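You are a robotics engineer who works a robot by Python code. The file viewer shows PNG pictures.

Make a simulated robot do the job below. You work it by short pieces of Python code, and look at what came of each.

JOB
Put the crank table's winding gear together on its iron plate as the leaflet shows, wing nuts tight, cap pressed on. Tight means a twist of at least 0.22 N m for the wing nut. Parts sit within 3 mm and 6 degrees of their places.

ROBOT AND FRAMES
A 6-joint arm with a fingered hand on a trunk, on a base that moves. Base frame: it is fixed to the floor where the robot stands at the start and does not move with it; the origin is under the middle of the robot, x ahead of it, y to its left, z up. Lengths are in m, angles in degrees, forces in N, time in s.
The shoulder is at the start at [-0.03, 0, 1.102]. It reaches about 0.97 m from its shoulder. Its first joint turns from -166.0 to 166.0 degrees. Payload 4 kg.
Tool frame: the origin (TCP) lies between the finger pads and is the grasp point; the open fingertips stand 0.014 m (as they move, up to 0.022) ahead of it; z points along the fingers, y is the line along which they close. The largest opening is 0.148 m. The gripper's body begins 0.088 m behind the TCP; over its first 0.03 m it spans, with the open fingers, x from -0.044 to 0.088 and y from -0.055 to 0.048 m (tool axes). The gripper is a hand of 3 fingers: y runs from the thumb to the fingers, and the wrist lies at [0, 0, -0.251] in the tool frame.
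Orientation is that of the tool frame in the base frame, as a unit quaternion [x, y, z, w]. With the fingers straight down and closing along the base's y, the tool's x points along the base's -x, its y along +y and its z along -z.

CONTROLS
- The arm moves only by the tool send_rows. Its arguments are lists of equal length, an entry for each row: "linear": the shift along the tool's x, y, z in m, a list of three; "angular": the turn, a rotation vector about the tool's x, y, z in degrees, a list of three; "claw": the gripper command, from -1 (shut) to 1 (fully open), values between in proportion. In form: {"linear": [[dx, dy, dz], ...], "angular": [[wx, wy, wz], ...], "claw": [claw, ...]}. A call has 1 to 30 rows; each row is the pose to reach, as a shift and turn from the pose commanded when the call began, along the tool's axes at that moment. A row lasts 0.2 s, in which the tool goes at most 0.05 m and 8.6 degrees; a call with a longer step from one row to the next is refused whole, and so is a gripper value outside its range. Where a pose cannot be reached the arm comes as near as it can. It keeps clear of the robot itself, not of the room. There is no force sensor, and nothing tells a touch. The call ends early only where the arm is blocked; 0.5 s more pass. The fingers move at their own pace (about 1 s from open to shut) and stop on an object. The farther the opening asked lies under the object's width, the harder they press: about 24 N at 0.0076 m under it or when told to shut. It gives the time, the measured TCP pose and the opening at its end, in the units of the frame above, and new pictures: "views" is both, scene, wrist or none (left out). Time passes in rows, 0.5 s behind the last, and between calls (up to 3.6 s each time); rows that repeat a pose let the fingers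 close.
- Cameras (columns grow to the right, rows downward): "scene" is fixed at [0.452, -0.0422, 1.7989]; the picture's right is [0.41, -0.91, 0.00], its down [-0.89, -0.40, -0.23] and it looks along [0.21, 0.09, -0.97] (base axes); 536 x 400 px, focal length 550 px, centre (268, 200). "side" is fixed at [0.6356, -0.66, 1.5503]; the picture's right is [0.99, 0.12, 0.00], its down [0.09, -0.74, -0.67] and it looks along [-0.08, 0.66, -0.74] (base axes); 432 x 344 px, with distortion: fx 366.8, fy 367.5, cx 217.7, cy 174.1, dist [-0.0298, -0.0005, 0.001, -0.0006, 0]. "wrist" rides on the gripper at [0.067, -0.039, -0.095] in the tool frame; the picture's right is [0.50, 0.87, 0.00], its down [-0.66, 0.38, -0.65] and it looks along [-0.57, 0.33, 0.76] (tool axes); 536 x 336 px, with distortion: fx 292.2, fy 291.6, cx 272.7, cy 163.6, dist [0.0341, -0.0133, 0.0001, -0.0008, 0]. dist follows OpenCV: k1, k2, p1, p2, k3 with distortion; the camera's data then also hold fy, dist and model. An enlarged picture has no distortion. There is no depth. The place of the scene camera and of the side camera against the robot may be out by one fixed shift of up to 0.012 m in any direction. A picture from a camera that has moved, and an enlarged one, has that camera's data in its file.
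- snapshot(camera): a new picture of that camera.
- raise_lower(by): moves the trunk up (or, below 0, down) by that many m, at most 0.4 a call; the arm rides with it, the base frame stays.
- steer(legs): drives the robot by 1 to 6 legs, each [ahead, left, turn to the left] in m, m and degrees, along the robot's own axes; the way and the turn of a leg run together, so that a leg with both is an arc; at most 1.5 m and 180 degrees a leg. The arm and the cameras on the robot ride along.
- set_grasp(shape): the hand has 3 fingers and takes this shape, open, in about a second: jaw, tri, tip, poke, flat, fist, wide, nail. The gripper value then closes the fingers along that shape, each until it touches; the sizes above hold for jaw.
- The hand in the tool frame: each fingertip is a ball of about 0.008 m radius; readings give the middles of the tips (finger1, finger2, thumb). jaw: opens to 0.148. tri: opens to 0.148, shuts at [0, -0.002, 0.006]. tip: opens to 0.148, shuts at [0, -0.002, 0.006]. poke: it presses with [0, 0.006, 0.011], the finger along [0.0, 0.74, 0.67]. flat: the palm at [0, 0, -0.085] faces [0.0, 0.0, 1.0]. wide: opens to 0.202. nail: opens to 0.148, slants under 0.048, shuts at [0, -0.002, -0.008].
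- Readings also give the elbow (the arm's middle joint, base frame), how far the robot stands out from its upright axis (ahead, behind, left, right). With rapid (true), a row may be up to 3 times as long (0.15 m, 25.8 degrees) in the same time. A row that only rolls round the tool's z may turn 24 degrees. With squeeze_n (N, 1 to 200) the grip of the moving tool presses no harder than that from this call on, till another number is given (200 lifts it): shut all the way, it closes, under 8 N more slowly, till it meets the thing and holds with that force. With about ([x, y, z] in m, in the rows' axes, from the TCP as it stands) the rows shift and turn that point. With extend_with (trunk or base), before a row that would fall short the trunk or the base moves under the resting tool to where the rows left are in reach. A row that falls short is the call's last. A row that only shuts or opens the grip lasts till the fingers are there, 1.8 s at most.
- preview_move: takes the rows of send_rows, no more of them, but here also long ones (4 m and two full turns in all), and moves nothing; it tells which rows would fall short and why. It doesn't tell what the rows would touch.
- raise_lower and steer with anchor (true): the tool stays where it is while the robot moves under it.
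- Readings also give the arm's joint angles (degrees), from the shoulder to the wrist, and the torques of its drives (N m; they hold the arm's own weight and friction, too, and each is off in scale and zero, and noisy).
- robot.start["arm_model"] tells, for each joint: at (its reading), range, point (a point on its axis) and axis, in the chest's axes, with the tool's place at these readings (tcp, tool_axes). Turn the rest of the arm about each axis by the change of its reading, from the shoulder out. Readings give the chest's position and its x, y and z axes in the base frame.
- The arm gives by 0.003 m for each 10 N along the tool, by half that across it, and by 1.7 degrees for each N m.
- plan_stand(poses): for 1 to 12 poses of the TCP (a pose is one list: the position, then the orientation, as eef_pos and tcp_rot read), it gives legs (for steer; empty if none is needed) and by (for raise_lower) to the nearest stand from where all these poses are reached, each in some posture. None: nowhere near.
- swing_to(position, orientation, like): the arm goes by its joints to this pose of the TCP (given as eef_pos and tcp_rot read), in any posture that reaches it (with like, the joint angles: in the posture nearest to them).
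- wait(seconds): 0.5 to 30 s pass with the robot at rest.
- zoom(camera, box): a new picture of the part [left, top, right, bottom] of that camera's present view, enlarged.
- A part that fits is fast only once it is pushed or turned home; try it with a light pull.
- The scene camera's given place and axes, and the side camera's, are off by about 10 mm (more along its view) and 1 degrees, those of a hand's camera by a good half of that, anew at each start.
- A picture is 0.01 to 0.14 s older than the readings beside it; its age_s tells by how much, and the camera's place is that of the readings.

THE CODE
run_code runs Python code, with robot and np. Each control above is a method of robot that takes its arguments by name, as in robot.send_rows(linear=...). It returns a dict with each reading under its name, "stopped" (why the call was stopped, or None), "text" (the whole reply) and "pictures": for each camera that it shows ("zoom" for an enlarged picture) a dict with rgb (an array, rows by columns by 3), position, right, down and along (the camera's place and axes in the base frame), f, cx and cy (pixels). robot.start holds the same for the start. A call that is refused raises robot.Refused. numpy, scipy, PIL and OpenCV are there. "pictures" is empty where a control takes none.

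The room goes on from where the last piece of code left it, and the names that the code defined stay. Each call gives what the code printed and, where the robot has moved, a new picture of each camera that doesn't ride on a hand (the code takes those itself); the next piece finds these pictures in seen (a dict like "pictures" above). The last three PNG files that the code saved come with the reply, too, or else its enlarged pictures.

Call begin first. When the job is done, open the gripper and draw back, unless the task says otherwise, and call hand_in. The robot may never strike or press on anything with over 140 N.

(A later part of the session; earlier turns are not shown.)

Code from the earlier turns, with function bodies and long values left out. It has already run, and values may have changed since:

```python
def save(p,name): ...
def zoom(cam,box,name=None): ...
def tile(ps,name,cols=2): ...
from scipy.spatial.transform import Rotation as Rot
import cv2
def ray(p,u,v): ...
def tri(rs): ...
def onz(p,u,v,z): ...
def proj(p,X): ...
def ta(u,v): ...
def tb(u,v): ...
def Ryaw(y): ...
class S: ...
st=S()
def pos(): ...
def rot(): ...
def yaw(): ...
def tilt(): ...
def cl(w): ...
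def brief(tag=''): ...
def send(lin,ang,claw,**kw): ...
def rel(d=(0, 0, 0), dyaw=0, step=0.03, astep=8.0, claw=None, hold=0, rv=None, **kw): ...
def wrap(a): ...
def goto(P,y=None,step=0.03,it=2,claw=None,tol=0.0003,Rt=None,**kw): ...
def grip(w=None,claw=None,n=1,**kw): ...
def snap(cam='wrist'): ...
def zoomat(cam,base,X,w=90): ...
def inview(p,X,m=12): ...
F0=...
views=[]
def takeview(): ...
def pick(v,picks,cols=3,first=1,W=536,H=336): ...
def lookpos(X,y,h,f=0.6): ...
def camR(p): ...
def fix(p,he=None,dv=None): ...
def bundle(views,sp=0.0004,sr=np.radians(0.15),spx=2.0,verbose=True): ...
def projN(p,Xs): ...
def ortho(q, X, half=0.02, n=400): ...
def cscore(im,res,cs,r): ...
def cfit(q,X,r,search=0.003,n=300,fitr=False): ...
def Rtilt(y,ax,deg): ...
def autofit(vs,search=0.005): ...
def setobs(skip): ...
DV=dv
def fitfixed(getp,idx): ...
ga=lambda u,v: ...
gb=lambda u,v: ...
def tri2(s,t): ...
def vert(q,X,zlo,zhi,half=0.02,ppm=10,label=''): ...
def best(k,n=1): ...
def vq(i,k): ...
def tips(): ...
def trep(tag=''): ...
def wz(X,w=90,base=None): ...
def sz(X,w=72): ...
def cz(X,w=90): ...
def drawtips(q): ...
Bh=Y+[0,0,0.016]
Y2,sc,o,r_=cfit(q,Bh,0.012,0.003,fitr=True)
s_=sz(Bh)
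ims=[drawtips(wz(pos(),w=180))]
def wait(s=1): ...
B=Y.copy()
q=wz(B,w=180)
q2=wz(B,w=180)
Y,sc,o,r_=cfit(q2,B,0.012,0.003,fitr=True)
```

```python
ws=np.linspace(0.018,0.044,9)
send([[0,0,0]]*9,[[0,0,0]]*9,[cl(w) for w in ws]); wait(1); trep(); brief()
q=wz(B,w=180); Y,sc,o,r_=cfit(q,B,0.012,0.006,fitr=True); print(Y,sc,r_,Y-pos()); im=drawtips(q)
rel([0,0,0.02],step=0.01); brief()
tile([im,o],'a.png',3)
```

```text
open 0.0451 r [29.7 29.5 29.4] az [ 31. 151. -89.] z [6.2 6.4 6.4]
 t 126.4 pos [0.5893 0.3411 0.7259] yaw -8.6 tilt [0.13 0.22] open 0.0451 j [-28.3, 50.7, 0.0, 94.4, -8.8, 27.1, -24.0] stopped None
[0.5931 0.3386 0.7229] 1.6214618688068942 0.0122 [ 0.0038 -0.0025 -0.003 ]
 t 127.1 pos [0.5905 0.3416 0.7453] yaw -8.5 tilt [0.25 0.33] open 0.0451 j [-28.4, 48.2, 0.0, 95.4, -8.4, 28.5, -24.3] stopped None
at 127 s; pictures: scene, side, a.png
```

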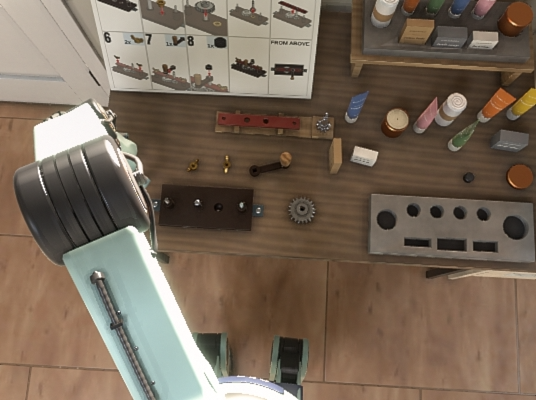

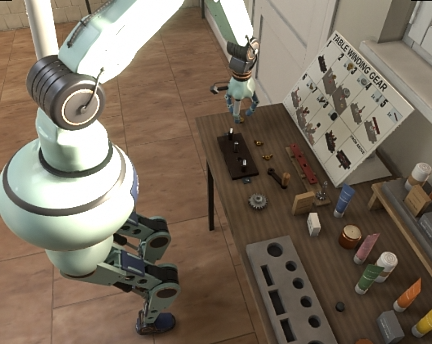

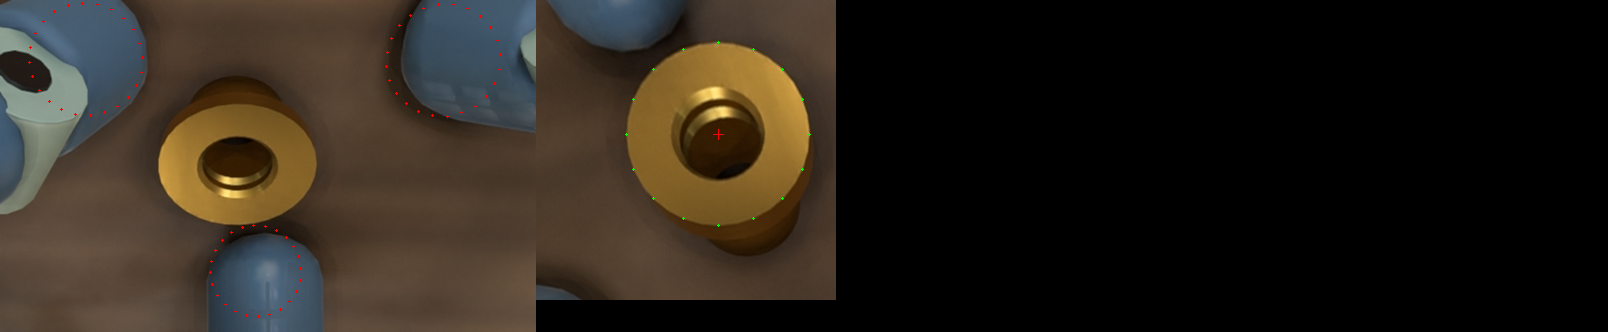

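```python
B=Y.copy(); B[2]=0.7234
ref=None
def camtcp(p):
    # TCP position implied by a raw picture's pose
    return np.array(p['position'])-rot().apply([0.067,-0.039,-0.095])
cum=np.zeros(3)
for d in [(0,0,0),(0.001,0,0),(0.001,0,0),(0.001,0,0),(-0.001,0,0),(-0.001,0,0),(-0.001,0,0),(0,0.001,0),(0,0.001,0),(0,-0.001,0),(0,-0.001,0),(0,0,0),(0,0,0)]:
    rel(d); cum+=d
    b=snap(); q=wz(B,w=120,base=fix(b)); Y,sc,o,r_=cfit(q,B,0.012,0.004,fitr=True)
    relv=(Y-q['position'])
    if ref is None: ref=relv; p0=pos(); c0=np.array(b['position'])
    print('cmd',cum*1e3,'read',((pos()-p0)*1e3).round(1),'camread',((b['position']-c0)*1e3).round(1),'seen',((ref-relv)*1e3).round(2),'B',(Y*1e3).round(1),'r',round(r_*1e3,2),b['along'],st.r['tcp_rot'])
tile([o],'a.png',1)
```

```text
cmd [0. 0. 0.] read [0. 0. 0.] camread [0. 0. 0.] seen [0. 0. 0.] B [591.8 336.8 723.4] r 12.1 [ 0.6097  0.244  -0.7542] [0.074, 0.997, 0.003, 0.001]
cmd [1. 0. 0.] read [ 1.1 -0.7  0.2] camread [ 2.5 -0.1 -0.2] seen [ 1.35 -0.32 -0.19] B [592.9 337.1 723.4] r 12.08 [ 0.6101  0.2426 -0.7543] [0.074, 0.997, 0.003, 0.001]
cmd [2. 0. 0.] read [ 1.2 -1.2  0.8] camread [ 3.2 -0.3 -0.1] seen [ 2.18 -0.03 -0.09] B [592.8 336.6 723.4] r 12.1 [ 0.6096  0.2429 -0.7547] [0.074, 0.997, 0.003, 0.001]
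cmd [3. 0. 0.] read [ 2.4 -1.1  0.1] camread [ 4.   0.5 -0.2] seen [ 3.4  -0.86 -0.2 ] B [592.4 338.2 723.4] r 12.1 [ 0.61    0.2447 -0.7536] [0.074, 0.997, 0.003, 0.001]
cmd [2. 0. 0.] read [ 1.6 -0.5  0.7] camread [ 3.   0.3 -1.2] seen [ 2.59  0.15 -1.2 ] B [592.2 337.  723.4] r 12.0 [ 0.6108  0.2432 -0.7535] [0.074, 0.997, 0.003, 0.001]
cmd [1. 0. 0.] read [ 1.2 -1.6  0.3] camread [ 1.8  0.4 -0.5] seen [ 1.42 -0.4  -0.5 ] B [592.1 337.6 723.4] r 12.08 [ 0.6106  0.2434 -0.7537] [0.074, 0.997, 0.003, 0.001]
cmd [0. 0. 0.] read [-0.6 -0.2  0.4] camread [ 1.5  0.2 -1.6] seen [ 1.    0.4  -1.59] B [592.3 336.6 723.4] r 11.95 [ 0.6095  0.2443 -0.7542] [0.074, 0.997, 0.003, 0.001]
cmd [0. 1. 0.] read [-1.5 -0.1  0.1] camread [-0.3  0.5 -0.7] seen [ 0.    1.12 -0.69] B [591.5 336.2 723.4] r 12.02 [ 0.6095  0.2435 -0.7544] [0.074, 0.997, 0.003, 0.001]
cmd [0. 2. 0.] read [0.8 1.4 0.7] camread [ 1.9  1.5 -0.9] seen [ 1.01  1.53 -0.89] B [592.7 336.8 723.4] r 12.0 [ 0.609   0.2433 -0.7549] [0.074, 0.997, 0.003, 0.001]
cmd [0. 1. 0.] read [0.9 1.4 0.7] camread [ 1.9  1.5 -0.9] seen [ 1.08  1.53 -0.89] B [592.6 336.8 723.4] r 12.02 [ 0.6091  0.2434 -0.7548] [0.074, 0.997, 0.003, 0.001]
cmd [0. 0. 0.] read [ 0.  -0.2 -0.7] camread [ 1.5  0.7 -0.8] seen [ 0.52  0.   -0.81] B [592.7 337.5 723.4] r 12.02 [ 0.6098  0.2453 -0.7537] [0.074, 0.997, 0.003, 0.001]
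cmd [0. 0. 0.] read [ 0.  -0.3 -0.7] camread [ 1.5  0.7 -0.8] seen [ 0.5  -0.02 -0.81] B [592.8 337.6 723.4] r 12.02 [ 0.6096  0.245  -0.7539] [0.074, 0.997, 0.003, 0.001]
cmd [0. 0. 0.] read [-0.1 -0.3 -0.8] camread [ 1.4  0.6 -0.8] seen [ 0.45 -0.05 -0.81] B [592.7 337.5 723.4] r 12.02 [ 0.6095  0.2449 -0.754 ] [0.074, 0.997, 0.003, 0.001]
at 133 s; pictures: scene, side, a.png
```

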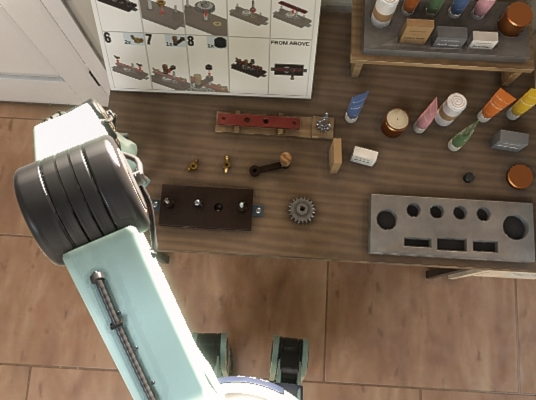

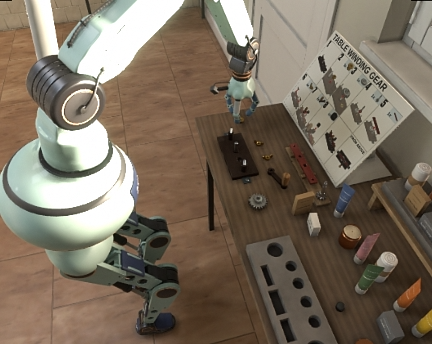

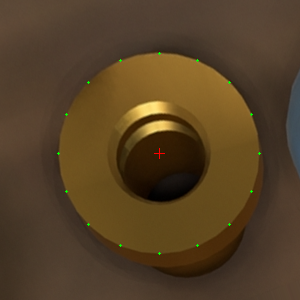

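```python
class Cm: pass
CM=Cm(); CM.P=pos(); CM.R=rot(); LOG=[]
def send(lin,ang,claw,**kw):
    lin=[[float(x) for x in l] for l in lin]; ang=[[float(x) for x in l] for l in ang]
    r=robot.send_rows(linear=lin,angular=ang,claw=[float(c) for c in claw],**kw); st.r=r; st.claw=claw[-1]
    CM.P=CM.P+CM.R.apply(lin[-1]); CM.R=CM.R*Rot.from_rotvec(ang[-1],degrees=True)
    LOG.append((CM.P.copy(),pos()-CM.P,(rot()*CM.R.inv()).as_rotvec(degrees=True)))
    if r['stopped']:
        print('STOPPED',r['stopped'],'err',pos()-CM.P); CM.P=pos(); CM.R=rot()
    return r
def cyaw():
    x=CM.R.apply([-1,0,0]); return np.degrees(np.arctan2(x[1],x[0]))
def path(poses,claws=None,**kw):
    # poses: list of (P,R) in base frame
    claws=[st.claw]*len(poses) if claws is None else claws
    for k in range(0,len(poses),30):
        Ri=CM.R.inv(); ch=poses[k:k+30]
        angs=[(Ri*R).as_rotvec(degrees=True) for P,R in ch]
        for i in range(1,len(angs)):   # unwrap past 180
            n=np.linalg.norm(angs[i])
            if n>1e-6 and np.linalg.norm(angs[i]-angs[i-1])>180: angs[i]=angs[i]*(n-360)/n
        r=send([Ri.apply(P-CM.P) for P,R in ch],angs,claws[k:k+30],**kw)
        if r['stopped']: break
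    return st.r
def rel(d=(0,0,0),dyaw=0,step=0.025,astep=8.0,claw=None,hold=1,rv=None,**kw):
    d=np.array(d,float); w=np.array([0,0,dyaw],float) if rv is None else np.array(rv,float)
    n=max(1,int(np.ceil(np.linalg.norm(d)/step-1e-9)),int(np.ceil(np.linalg.norm(w)/astep-1e-9)))
    c=st.claw if claw is None else claw
    ps=[(CM.P+d*(i+1)/n,Rot.from_rotvec(w*(i+1)/n,degrees=True)*CM.R) for i in range(n)]; ps+=[ps[-1]]*hold
    if np.linalg.norm(w)>170:
        h=n//2; r=path(ps[:h],[c]*h,**kw)
        if r['stopped']: return r
        ps=ps[h:]
    return path(ps,[c]*len(ps),**kw)
def goto(P,y=None,step=0.025,Rt=None,**kw):
    P=np.array(P,float)
    if y is None: y=cyaw()
    dy=wrap(y-cyaw()); b=np.array(st.r['chest position'][:2])
    az=lambda Q: np.degrees(np.arctan2(Q[1]-b[1],Q[0]-b[0]))
    j7=st.r['joint angles'][6]-dy+wrap(az(P)-az(CM.P))
    if j7>175: dy+=360
    elif j7<-175: dy-=360
    T=Ryaw(y) if Rt is None else Rt
    if abs(dy)>150:
        r=rel((P-CM.P)/2,dy/2,step=step,hold=0)
        if r['stopped']: return r
    return rel(P-CM.P,rv=(T*CM.R.inv()).as_rotvec(degrees=True),step=step,**kw)
def brief(tag=''):
    r=st.r
    print(tag,'t',r['time_s'],'cmd',(CM.P*1e3).round(1),'yaw %.1f'%cyaw(),'err',((pos()-CM.P)*1e3).round(1),(rot()*CM.R.inv()).as_rotvec(degrees=True).round(1),'open',r['opening'],'j7',r['joint angles'][6],'stopped',r['stopped'])
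CS=[]
rng=np.random.default_rng(0); Pc=CM.P+[0,0,0.008]
for i in range(30):
    rel(Pc+rng.uniform(-0.005,0.005,3)-CM.P); b=snap()
    CS.append((CM.P.copy(),CM.R,b['position'].copy(),camR(b)))
E=np.array([l[1] for l in LOG]);W=np.array([l[2] for l in LOG]);print(E.mean(0)*1e3,E.std(0)*1e3,W.mean(0),W.std(0))
dP=E.mean(0);dR=Rot.from_rotvec(W.mean(0),degrees=True)
tp=np.array([(dR*R).inv().apply(o-P-dP) for P,R,o,M in CS]);tR=Rot.from_matrix(np.array([(dR*R).inv().as_matrix()@M for P,R,o,M in CS]))
print(tp.mean(0)*1e3,tp.std(0)*1e3);print(tR.mean().as_matrix().T,(tR*tR.mean().inv()).as_rotvec(degrees=True).std(0))
CM.P=CM.P+dP;CM.R=dR*CM.R; brief(); print(CM.R.as_quat())
```

```text
[-0.5603 -0.2434  1.2226] [0.7709 0.8186 0.4841] [-0.01    0.0199  0.0153] [0.0593 0.0547 0.0389]
[ 68.2142 -39.7245 -94.0839] [0.8468 0.6735 0.4281]
[[ 0.4997  0.8662  0.    ]
 [-0.6554  0.3781 -0.6538]
 [-0.5664  0.3267  0.7567]] [0.056  0.0321 0.0509]
 t 151.7 cmd [594.1 337.1 755.8] yaw -8.5 err [-0.1 -0.3  0.2] [ 0. -0. -0.] open 0.0451 j7 -25.2 stopped None
[0.0739 0.9973 0.0029 0.0008]
at 152 s; pictures: scene, side
```

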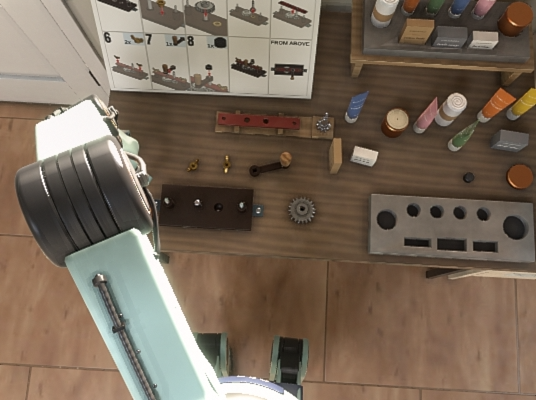

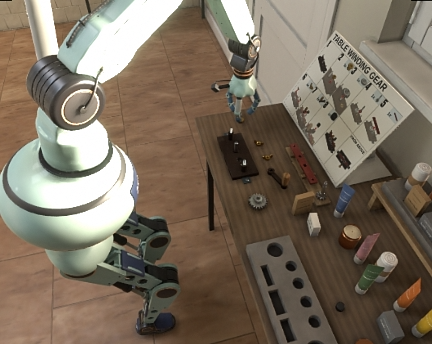

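```python
RC=tR.mean().as_matrix()   # nominal camera axes in tool frame (columns)
o=[]
for i,v in enumerate(views):
    b=v['base'];Rt=camR(b)@RC.T; d=Rt.T@(b['position']-np.array(v['r']['eef_pos']))
    w=Rt@(d-np.array([0.0671,-0.0388,-0.095]))
    print(i,(d*1e3).round(1),'world',(w*1e3).round(1),'bundle dv',(DV[i][:3]*1e3).round(1)); o.append(np.r_[d,w])
print(np.mean(o,0)*1e3,np.std(o,0)*1e3)
```

```text
0 [ 68.7 -39.6 -93.7] world [-1.1 -1.4 -1.3] bundle dv [-0.8  0.5  0.4]
1 [ 67.5 -41.6 -94. ] world [-2.8 -0.7 -1. ] bundle dv [ 0.3 -0.   0.2]
2 [ 65.6 -39.3 -94.6] world [-1.6 -0.1 -0.4] bundle dv [0.1 0.1 0.1]
3 [ 67.3 -37.4 -93.4] world [ 0.7 -1.3 -1.6] bundle dv [-0.   0.4  1.1]
4 [ 67.  -37.6 -94.3] world [-0.5 -1.  -0.7] bundle dv [-0.1 -0.1 -0.6]
5 [ 67.  -36.5 -94.9] world [-1.7 -1.5 -0.1] bundle dv [ 0.3  0.3 -0.1]
6 [ 66.7 -40.8 -94.9] world [-2.1 -0.  -0.1] bundle dv [-0.1 -0.2  0. ]
7 [ 67.5 -40.1 -95.6] world [-1.1  0.3  0.9] bundle dv [-0.  -0.2 -0. ]
8 [ 65.3 -40.7 -94.9] world [-2.2 -1.4  0.1] bundle dv [ 0.2 -0.2  0. ]
9 [ 66.8 -40.4 -95.2] world [-1.5  0.   0.6] bundle dv [ 0.  -0.1 -0.3]
10 [ 67.8 -39.  -93.7] world [-0.7  0.1 -1.2] bundle dv [-0.  -0.4  0.1]
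11 [ 67.8 -39.7 -94.2] world [-1.  -0.7 -0.8] bundle dv [-0.2  0.1 -0.3]
12 [ 67.8 -39.  -95.2] world [-0.3 -0.7  0.2] bundle dv [ 0.1 -0.1 -0.3]
[ 67.1395 -39.3723 -94.5081  -1.2233  -0.6323  -0.4208] [0.8779 1.4128 0.657  0.8644 0.625  0.747 ]
at 152 s; pictures: none, as the robot has not moved
```

```python
OFF=np.array([-0.0012,-0.0007,-0.0008]); TC=np.array([0.0671,-0.0388,-0.095])
def pos(): return np.array(st.r['eef_pos'],float)+OFF
CM.P=CM.P+OFF; LOG.clear()
def fixc(p):
    p=dict(p); Rt=camR(p)@RC.T; p['position']=CM.P+Rt@TC; return fix(p)
def wz(X,w=90,base=None,mode='c'):
    f=fixc if mode=='c' else fix
    base=snap() if base is None else base
    return f(zoomat('wrist',f(base),X,w))
def drawtips(q):
    im=q['rgb'].copy()
    for t in tips():
        X=CM.P+CM.R.apply(t);d=(X-q['position']);d/=np.linalg.norm(d);e1=np.cross(d,[0,0,1]);e1/=np.linalg.norm(e1);e2=np.cross(d,e1)
        for a in np.linspace(0,2*np.pi,24,endpoint=False):
            u,v=proj(q,X+0.008*(np.cos(a)*e1+np.sin(a)*e2));cv2.circle(im,(int(u),int(v)),1,(255,0,0),-1)
    return im
def see(X,r,search=0.004,w=150,fitr=False,mode='c',pr=True):
    q=wz(X,w,mode=mode);Y,sc,o,r_=cfit(q,X,r,search,fitr=fitr)
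    if pr: print('seen',(Y*1e3).round(1),'score %.2f r %.2f'%(sc,r_*1e3),'rel',((Y-CM.P)*1e3).round(1))
    return Y,q,o
B=np.array([0.5924,0.337,0.7234])
grip(0.038); wait(1)
goto([B[0],B[1],0.74],-8.5); brief()
Y,q,o=see(B,0.012,fitr=True)
goto([Y[0],Y[1],0.7275],-8.5,step=0.006); brief()
Y,q,o=see(B,0.012,fitr=True); trep()
tile([drawtips(q),o],'a.png')
```

```text
t 154.1 cmd [592.4 337.  740. ] yaw -8.5 err [ 0.6  1.5 -0.5] [ 0.3 -0.1  0. ] open 0.0371 j7 -24.9 stopped None
seen [592.7 336.1 723.4] score 1.33 r 12.08 rel [  0.3  -0.9 -16.6]
 t 155.0 cmd [592.7 336.1 727.5] yaw -8.5 err [ 0.4 -1.2  0.8] [ 0.3 -0.1  0. ] open 0.0371 j7 -24.8 stopped None
seen [592.3 336.7 723.4] score 1.53 r 12.00 rel [-0.4  0.7 -4.1]
 open 0.0371 r [26.5 26.8 27.6] az [ 31. 150. -88.] z [6.3 5.9 6.1]
at 155 s; pictures: scene, side, a.png
```

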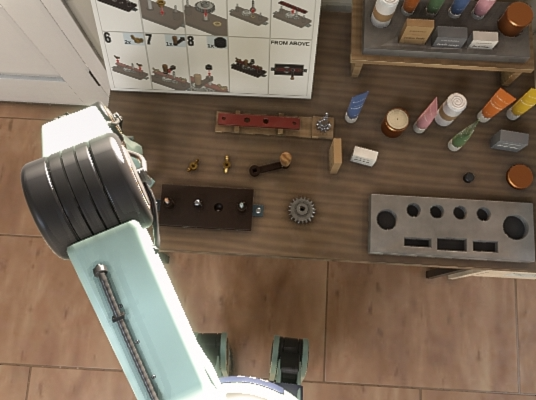

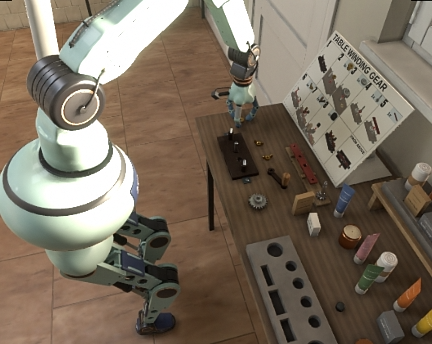

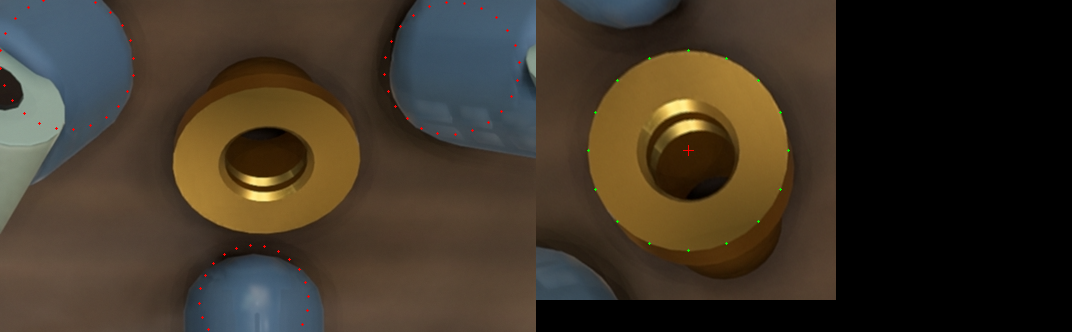

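```python
grip(claw=-1,squeeze_n=3,n=1); trep()
for i in range(2): wait(0.5); trep()
brief()
Y,q,o=see(B,0.012,fitr=True,w=180)
tile([drawtips(q),o,sz(B)],'a.png',3)
```

```text
open 0.0197 r [17.8 19.8 16.1] az [ 32. 151. -89.] z [6.4 6.2 6.4]
 open 0.0192 r [17.8 19.8 16.1] az [ 32. 151. -89.] z [6.4 6.2 6.4]
 open 0.0192 r [17.8 19.8 16.1] az [ 32. 151. -89.] z [6.4 6.2 6.4]
 t 157.3 cmd [592.7 336.1 727.5] yaw -8.5 err [-0.5  0.8  0.2] [ 0.3 -0.1  0. ] open 0.0192 j7 -24.8 stopped None
seen [594.8 337.1 723.4] score 0.95 r 12.10 rel [ 2.1  1.  -4.1]
at 157 s; pictures: scene, side, a.png
```

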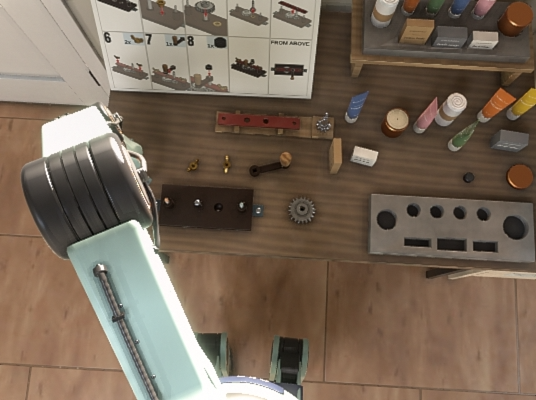

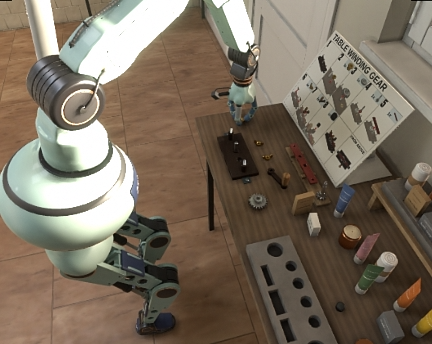

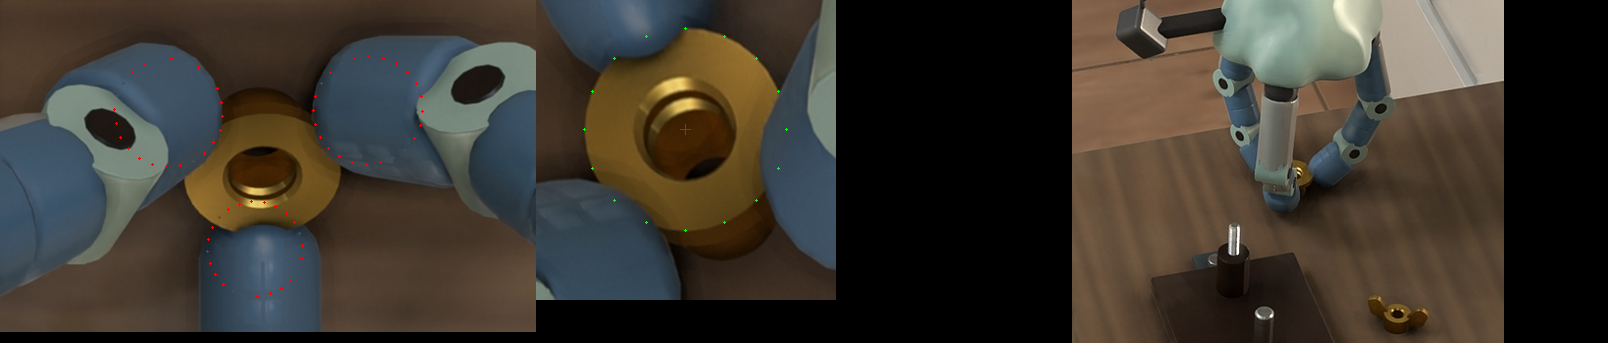

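```python
grip(claw=-1,squeeze_n=5,n=2); trep()
rel([0,0,0.016],step=0.004); brief(); trep()
Yh=Y+[0,0,0.016]
Y2,q,o=see(Yh,0.012,fitr=True,w=150)
tile([drawtips(q),o,sz(Yh)],'a.png',3)
```

```text
open 0.0193 r [15.4 20.6 16.1] az [ 28. 152. -89.] z [5.6 4.2 6.4]
 t 159.1 cmd [592.7 336.1 743.5] yaw -8.5 err [0.5 0.2 0.3] [ 0.4 -0.1  0. ] open 0.0184 j7 -25.1 stopped None
 open 0.0184 r [15.5 20.6 16.1] az [ 28. 152. -89.] z [5.4 4.2 6.4]
seen [595.5 337.2 739.4] score 0.75 r 12.05 rel [ 2.7  1.2 -4.1]
at 159 s; pictures: scene, side, a.png
```

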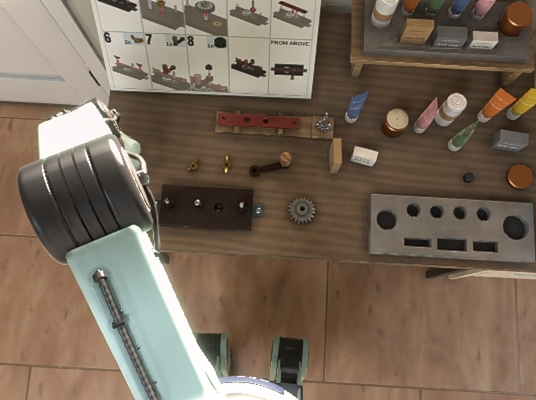

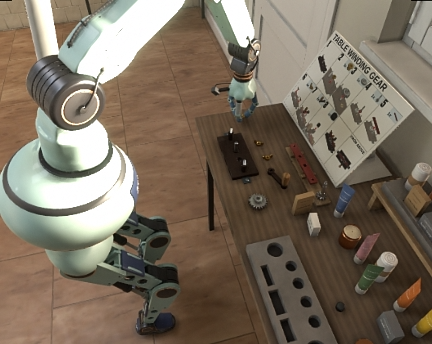

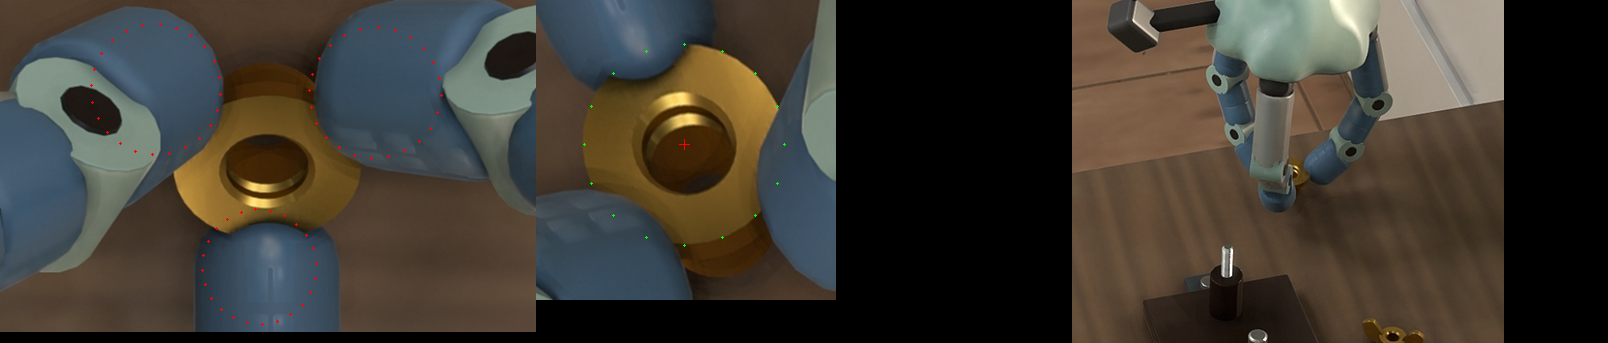

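```python
hb=Y2-CM.P   # flange top centre relative to TCP (world axes, yaw kept)
rel([0,0,0.06]); 
H=F0['hole']
goto([H[0]-hb[0],H[1]-hb[1],0.803],-8.5); brief()
goto([H[0]-hb[0],H[1]-hb[1],0.765],-8.5,step=0.01); brief(); trep()
Yb,q,o=see(CM.P+hb,0.012,fitr=True,w=150)
Ybb,sc,ob,r_=cfit(q,Yb-[0,0,0.013],0.008,0.003); print('bottom',(Ybb-Yb)*1e3,sc)
Yh,q2,o2=see(H,0.0091,w=120)
s_=sz(Yb)
tile([q,o,ob,q2,o2,s_],'a.png',3)
```

```text
t 162.5 cmd [601.3 144.  803. ] yaw -8.5 err [ 0.4  0.1 -0.7] [-0.1 -0.1  0.1] open 0.0183 j7 -45.1 stopped None
 t 163.7 cmd [601.3 144.  765. ] yaw -8.5 err [ 0.1 -0.3 -0.8] [-0.2 -0.1  0. ] open 0.0184 j7 -43.4 stopped None
 open 0.0184 r [17.2 19.2 16.1] az [ 27. 149. -89.] z [5.9 5.7 6.4]
seen [603.6 145.4 760.9] score 0.80 r 12.00 rel [ 2.3  1.4 -4.1]
bottom [ -0.1     -0.0653 -13.    ] 0.3815252696985125
seen [604.9 145.7 724.4] score 0.78 r 9.10 rel [  3.5   1.7 -40.6]
at 164 s; pictures: scene, side, a.png
```

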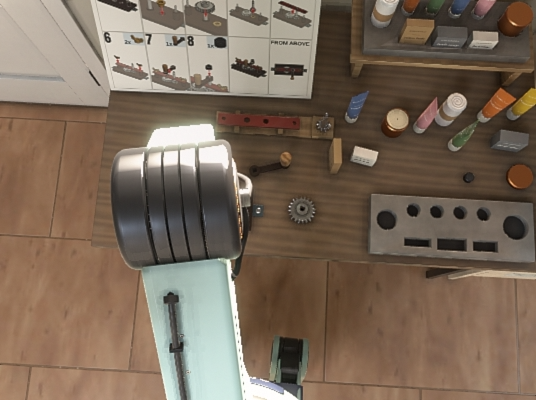

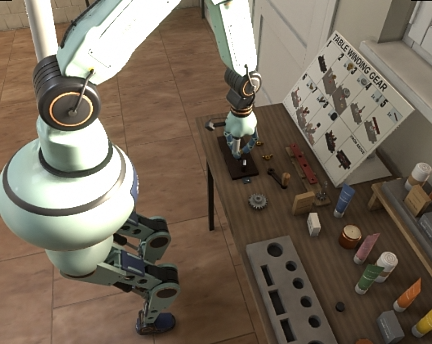

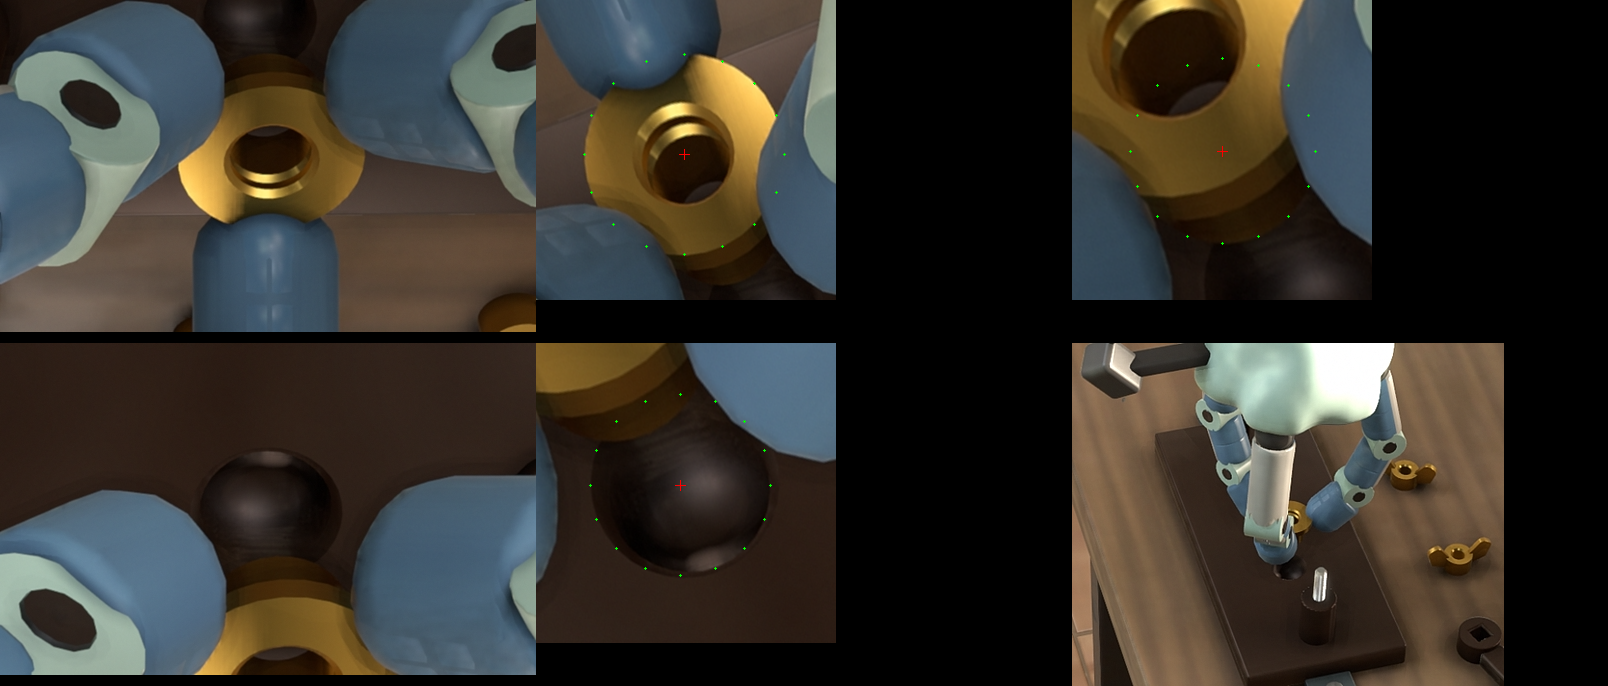

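```python
d=Yh-Yb; hb=Yb-CM.P
rel([d[0],d[1],0.7440-CM.P[2]],step=0.005); brief()
Yb,q,o=see(CM.P+hb,0.012,fitr=True,w=150)
Yh,sc,o2,_=cfit(q,H,0.0091,0.003); print(Yh,sc,(Yh-Yb)*1e3)
tile([q,o,o2,sz(Yb),snap()],'a.png',3)
```

```text
t 165.0 cmd [602.6 144.3 744. ] yaw -8.5 err [-1.3  1.  -0.8] [-0.2 -0.1  0. ] open 0.0184 j7 -42.5 stopped None
seen [604.8 145.7 739.9] score 1.02 r 12.03 rel [ 2.2  1.4 -4.1]
[0.6043 0.1451 0.7244] 0.41338055560912285 [ -0.552   -0.6295 -15.4614]
at 165 s; pictures: scene, side, a.png
```

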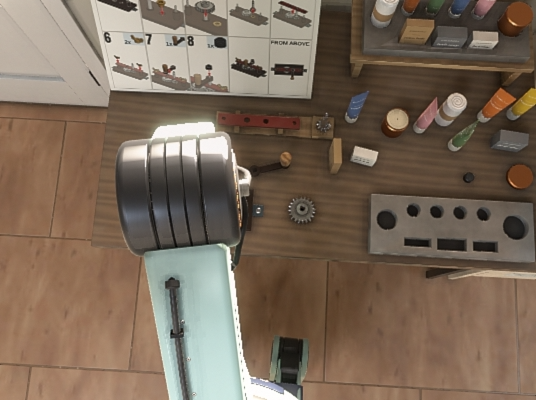

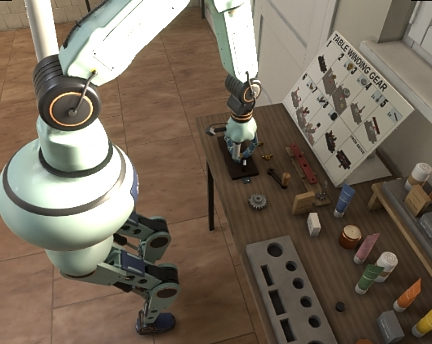

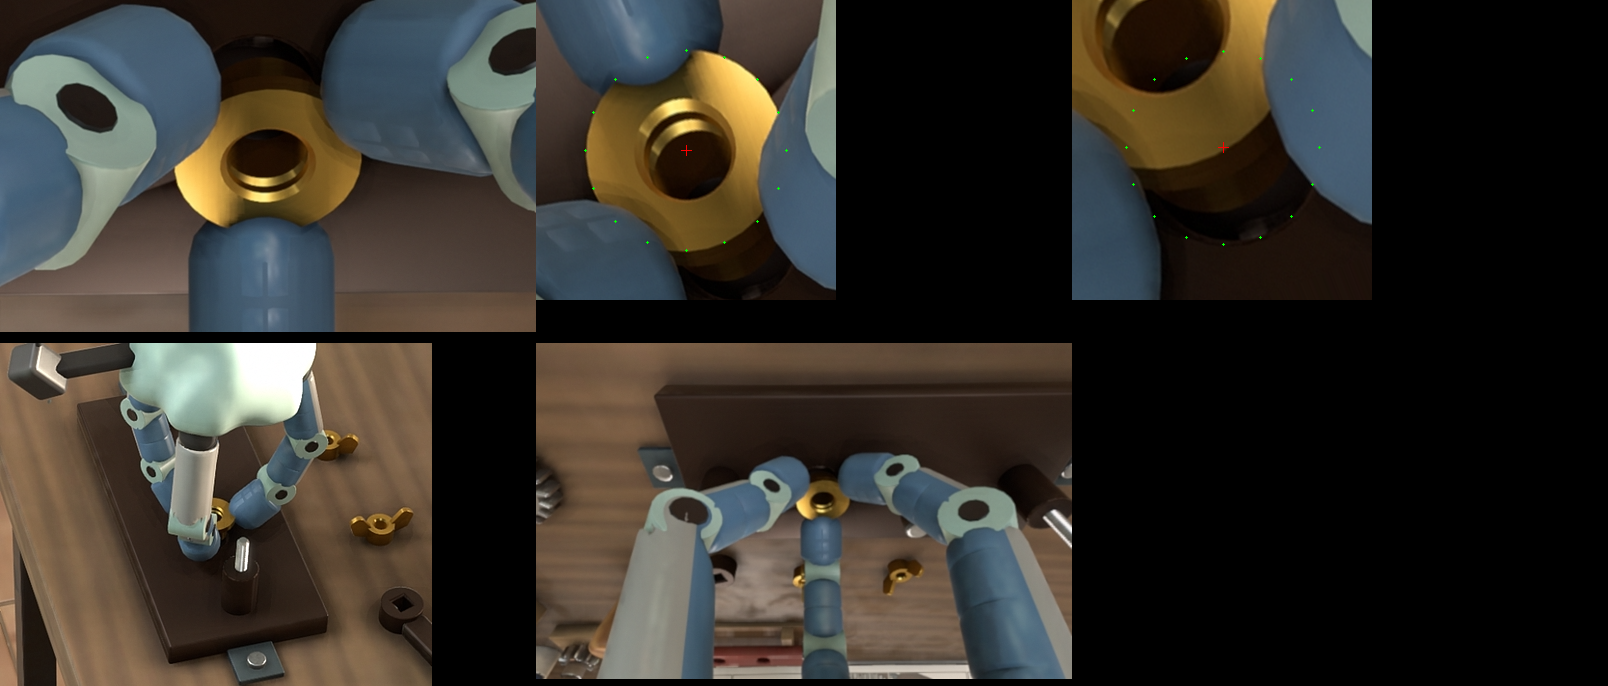

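```python
hb=Yb-CM.P
rel([-0.0004,-0.0005,-0.002],step=0.002)
rel([0,0,-0.004],step=0.001); brief(); trep()
Yb,q,o=see(CM.P+hb,0.012,fitr=True,w=150)
tile([q,o,sz(Yb)],'a.png',3)
```

```text
t 167.2 cmd [602.2 143.8 738. ] yaw -8.5 err [-0.8 -0.4  0.7] [-0.2 -0.1  0. ] open 0.0183 j7 -42.2 stopped None
 open 0.0183 r [17.1 19.  16.1] az [ 32. 151. -89.] z [5.4 4.6 6.4]
seen [604.8 145.3 733.9] score 1.11 r 12.12 rel [ 2.6  1.4 -4.1]
at 167 s; pictures: scene, side, a.png
```

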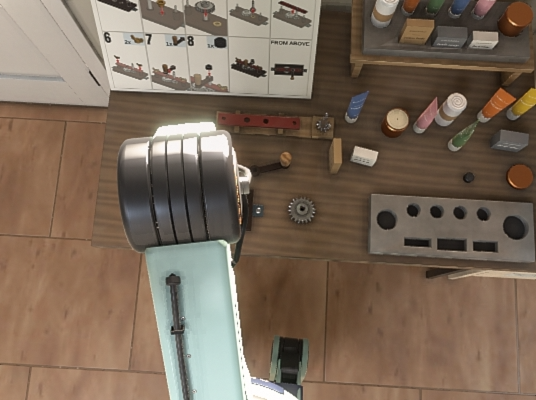

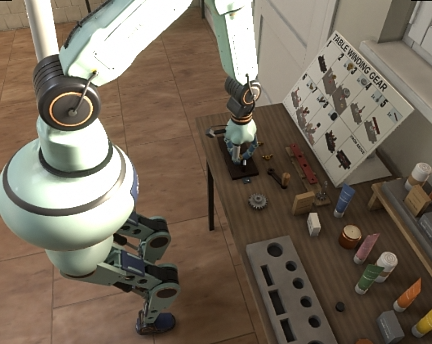

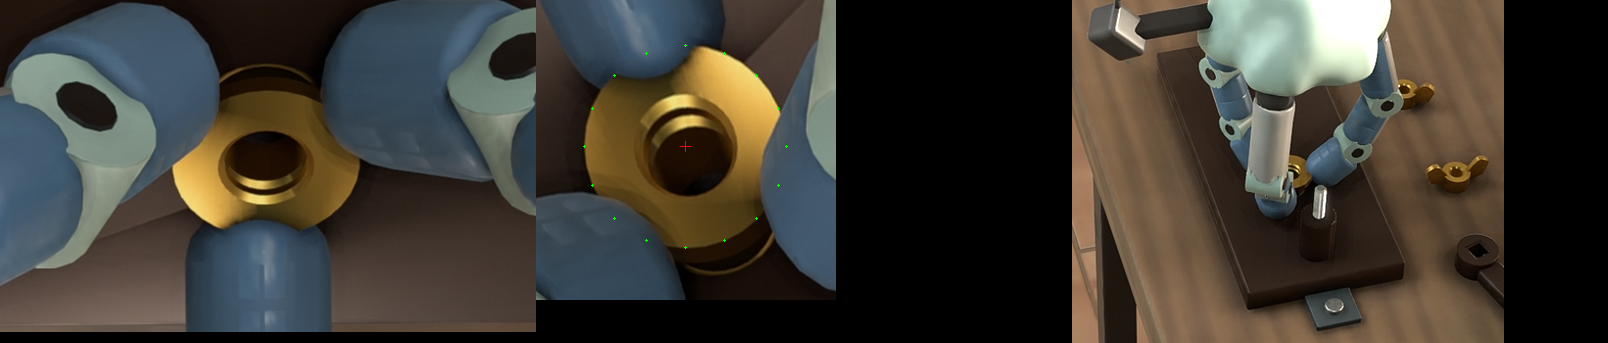

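```python
def ramp(w0,w1,dw=0.0035):
    n=max(1,int(np.ceil(abs(w1-w0)/dw))); ws=np.linspace(w0,w1,n+1)[1:]
    return send([[0,0,0]]*n,[[0,0,0]]*n,[cl(w) for w in ws])
ramp(0.018,0.034); wait(0.5); trep()
rel([0,0,0.008],step=0.004); brief()
Xs=np.array([H[0],H[1],0.7274])
Yb,q,o=see(Xs,0.012,fitr=True,w=150,search=0.007)
tile([q,o,sz(Yb),vert(q,H,0.715,0.745)],'a.png',4)
```

```text
open 0.0339 r [23.9 24.8 24.5] az [ 32. 152. -90.] z [5.5 5.3 5.7]
 t 170.6 cmd [602.2 143.8 746. ] yaw -8.5 err [-1.2 -0.9  0.4] [-0.1 -0.1  0. ] open 0.0339 j7 -42.6 stopped None
seen [604.9 145.3 727.4] score 1.92 r 12.00 rel [  2.7   1.4 -18.6]
at 171 s; pictures: scene, side
```

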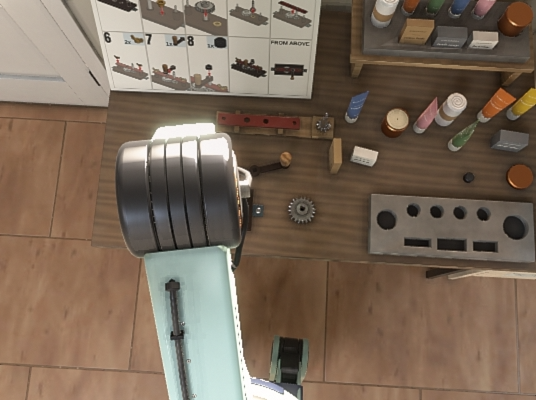

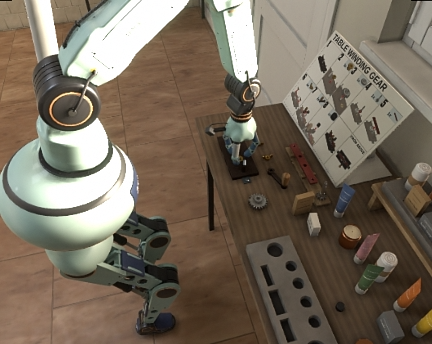

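```python
im1=[q,sz(Yb),vert(q,H,0.715,0.745)]
rel([0,0,0.004]); ramp(0.034,0.008); wait(0.5); trep()
goto([H[0],H[1],0.744],step=0.003)
for i in range(3):
    rel([0,0,-0.002],step=0.001); brief(); trep()
rel([0,0,0.03],step=0.01); grip(0.04); 
Yb,q,o=see(Xs,0.012,fitr=True,w=120,search=0.004)
s_=sz(Yb); print(cfit(s_,Xs,0.012,0.003)[:2])
tile(im1+[q,s_,vert(q,H,0.715,0.745)],'a.png',3)
```

```text
open 0.0096 r [10.9 11.7 11.1] az [ 37. 144. -91.] z [5.2 5.1 5. ]
 t 176.9 cmd [604.1 145.2 742. ] yaw -8.5 err [-0.7 -0.9 -0.5] [-0.2 -0.1  0. ] open 0.0097 j7 -42.6 stopped None
 open 0.0097 r [11.6 11.7 12.2] az [ 32. 144. -88.] z [5.8 5.1 5.2]
 t 178.0 cmd [604.1 145.2 740. ] yaw -8.5 err [ 1.1 -0.9  0.5] [-0.2 -0.2  0. ] open 0.0091 j7 -42.6 stopped None
 open 0.0091 r [11.6 11.3 12.7] az [ 32. 150. -92.] z [5.8 5.8 6.8]
 t 178.8 cmd [604.1 145.2 738. ] yaw -8.5 err [ 1.3 -0.7  2.5] [-0.2  0.  -0.1] open 0.0082 j7 -42.7 stopped None
 open 0.0082 r [12.3 11.4 12.7] az [ 29. 150. -92.] z [6.2 5.7 6.8]
seen [605.1 145.1 727.4] score 1.95 r 12.05 rel [  1.   -0.1 -40.6]
(array([0.6045, 0.1451, 0.7274]), 0.8769004270453808)
at 181 s; pictures: scene, side, a.png
```

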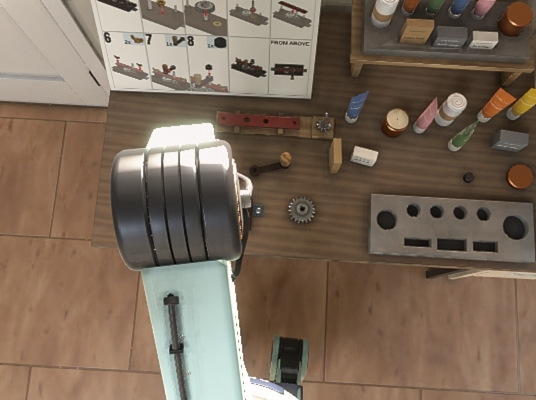

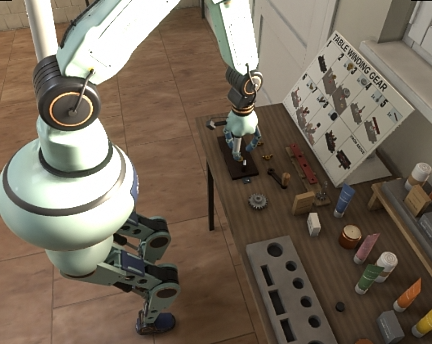

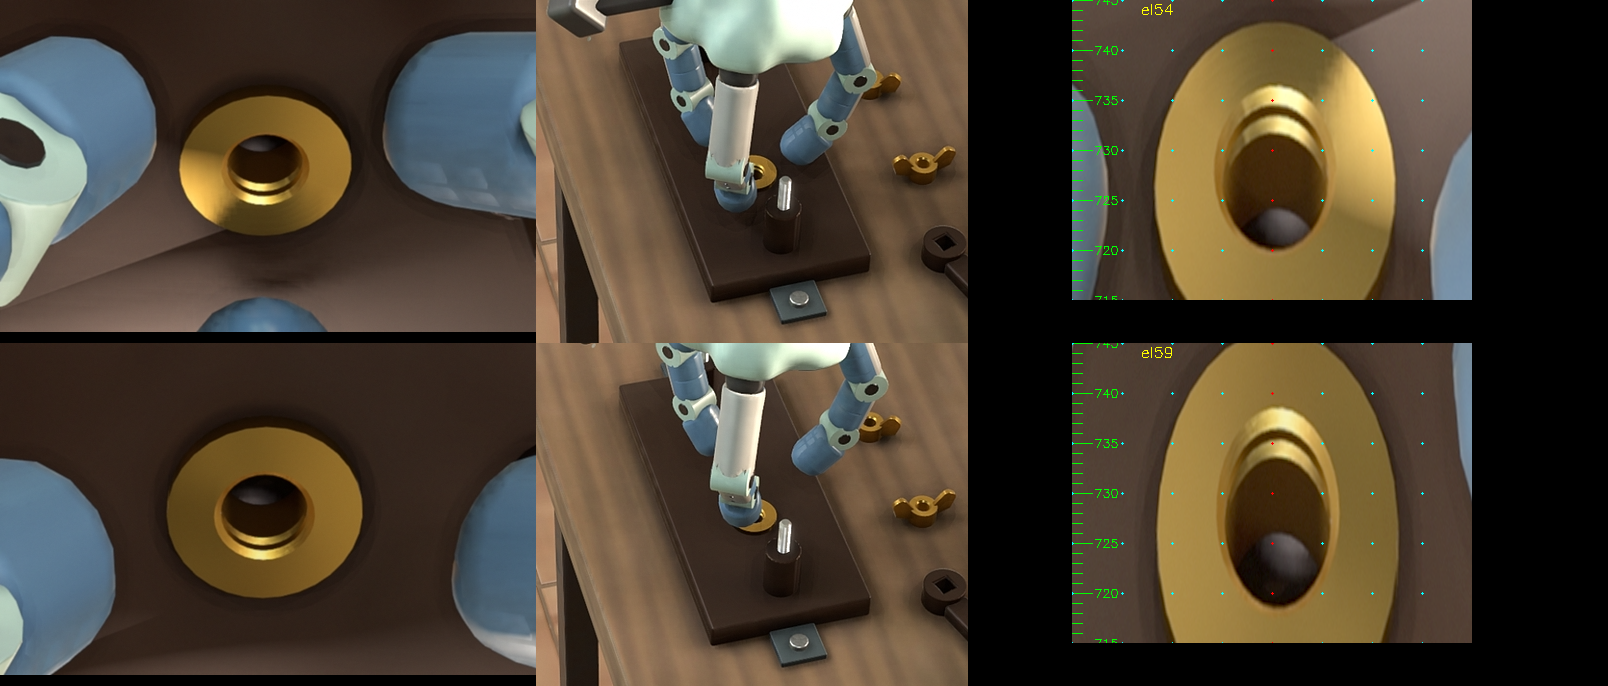

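```python
G=F0['gear'].copy()
rel([0,0,0.04]); grip(0.072)
goto([G[0],G[1],0.80],-8.5); goto([G[0],G[1],0.76],-8.5); brief()
Y,q,o=see(G,0.011,fitr=True,w=220)
goto([Y[0],Y[1],0.7265],-8.5,step=0.008); brief(); trep()
Y,q,o=see(G,0.011,fitr=True,w=260)
tile([drawtips(q),o,sz(G)],'a.png',3)
```

```text
t 185.3 cmd [669.7  -7.7 760. ] yaw -8.5 err [0.8 0.4 1.5] [-0.4 -0.1  0. ] open 0.0719 j7 -78.4 stopped None
seen [670.4  -7.2 732.5] score 0.79 r 10.92 rel [  0.7   0.5 -27.5]
 t 186.6 cmd [670.4  -7.2 726.5] yaw -8.5 err [-0.  -1.   0.4] [-0.4 -0.1  0. ] open 0.0719 j7 -79.8 stopped None
 open 0.0719 r [43.8 43.9 43.8] az [ 30. 150. -90.] z [5.9 5.7 6.2]
seen [670.1  -7.  732.5] score 0.61 r 10.90 rel [-0.3  0.2  6. ]
at 187 s; pictures: scene, side, a.png
```

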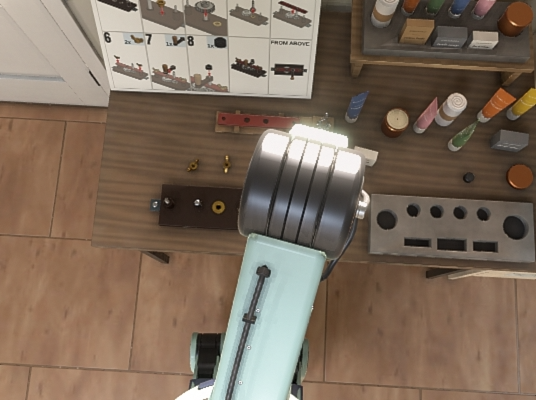

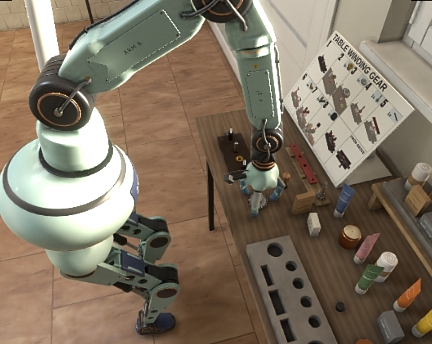

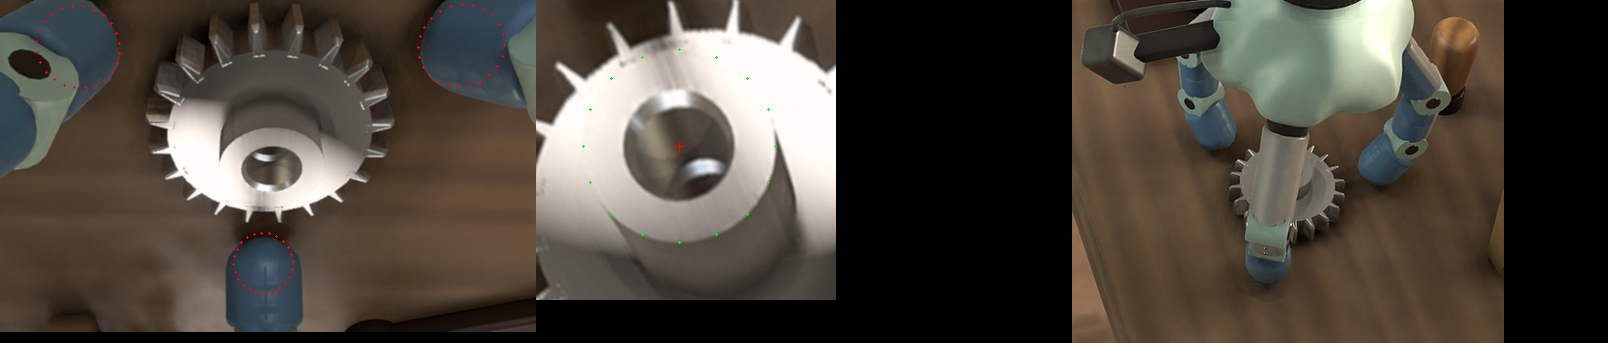

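```python
rel([0,0,-0.002],step=0.002)
grip(claw=-1,squeeze_n=4,n=1); wait(0.5); trep()
grip(claw=-1,squeeze_n=8,n=2); trep(); brief()
Y0,q0,o0=see(G,0.0063,w=260)
rel([0,0,0.02],step=0.005); brief(); trep()
Y,q,o=see(Y0+[0,0,0.02],0.0063,w=260,fitr=True)
tile([drawtips(q0),o0,q,o,sz(Y)],'a.png',3)
```

```text
open 0.0504 r [32.1 34.  31.5] az [ 30. 151. -89.] z [5.5 6.  6.1]
 open 0.0494 r [32.1 34.1 31.5] az [ 30. 150. -89.] z [5.5 6.4 6.1]
 t 189.8 cmd [670.4  -7.2 724.5] yaw -8.5 err [-1.7 -0.5 -0.2] [-0.2 -0.1  0. ] open 0.0494 j7 -80.1 stopped None
seen [671.2  -5.9 732.5] score 1.27 r 6.30 rel [0.8 1.3 8. ]
 t 191.2 cmd [670.4  -7.2 744.5] yaw -8.5 err [-1.7 -1.3 -0.8] [-0.4 -0.1  0. ] open 0.0487 j7 -79.0 stopped None
 open 0.0487 r [32.1 34.1 30.9] az [ 30. 150. -90.] z [5.5 6.4 6.5]
seen [671.1  -5.9 752.5] score 1.29 r 6.28 rel [0.6 1.4 8. ]
at 191 s; pictures: scene, side, a.png
```

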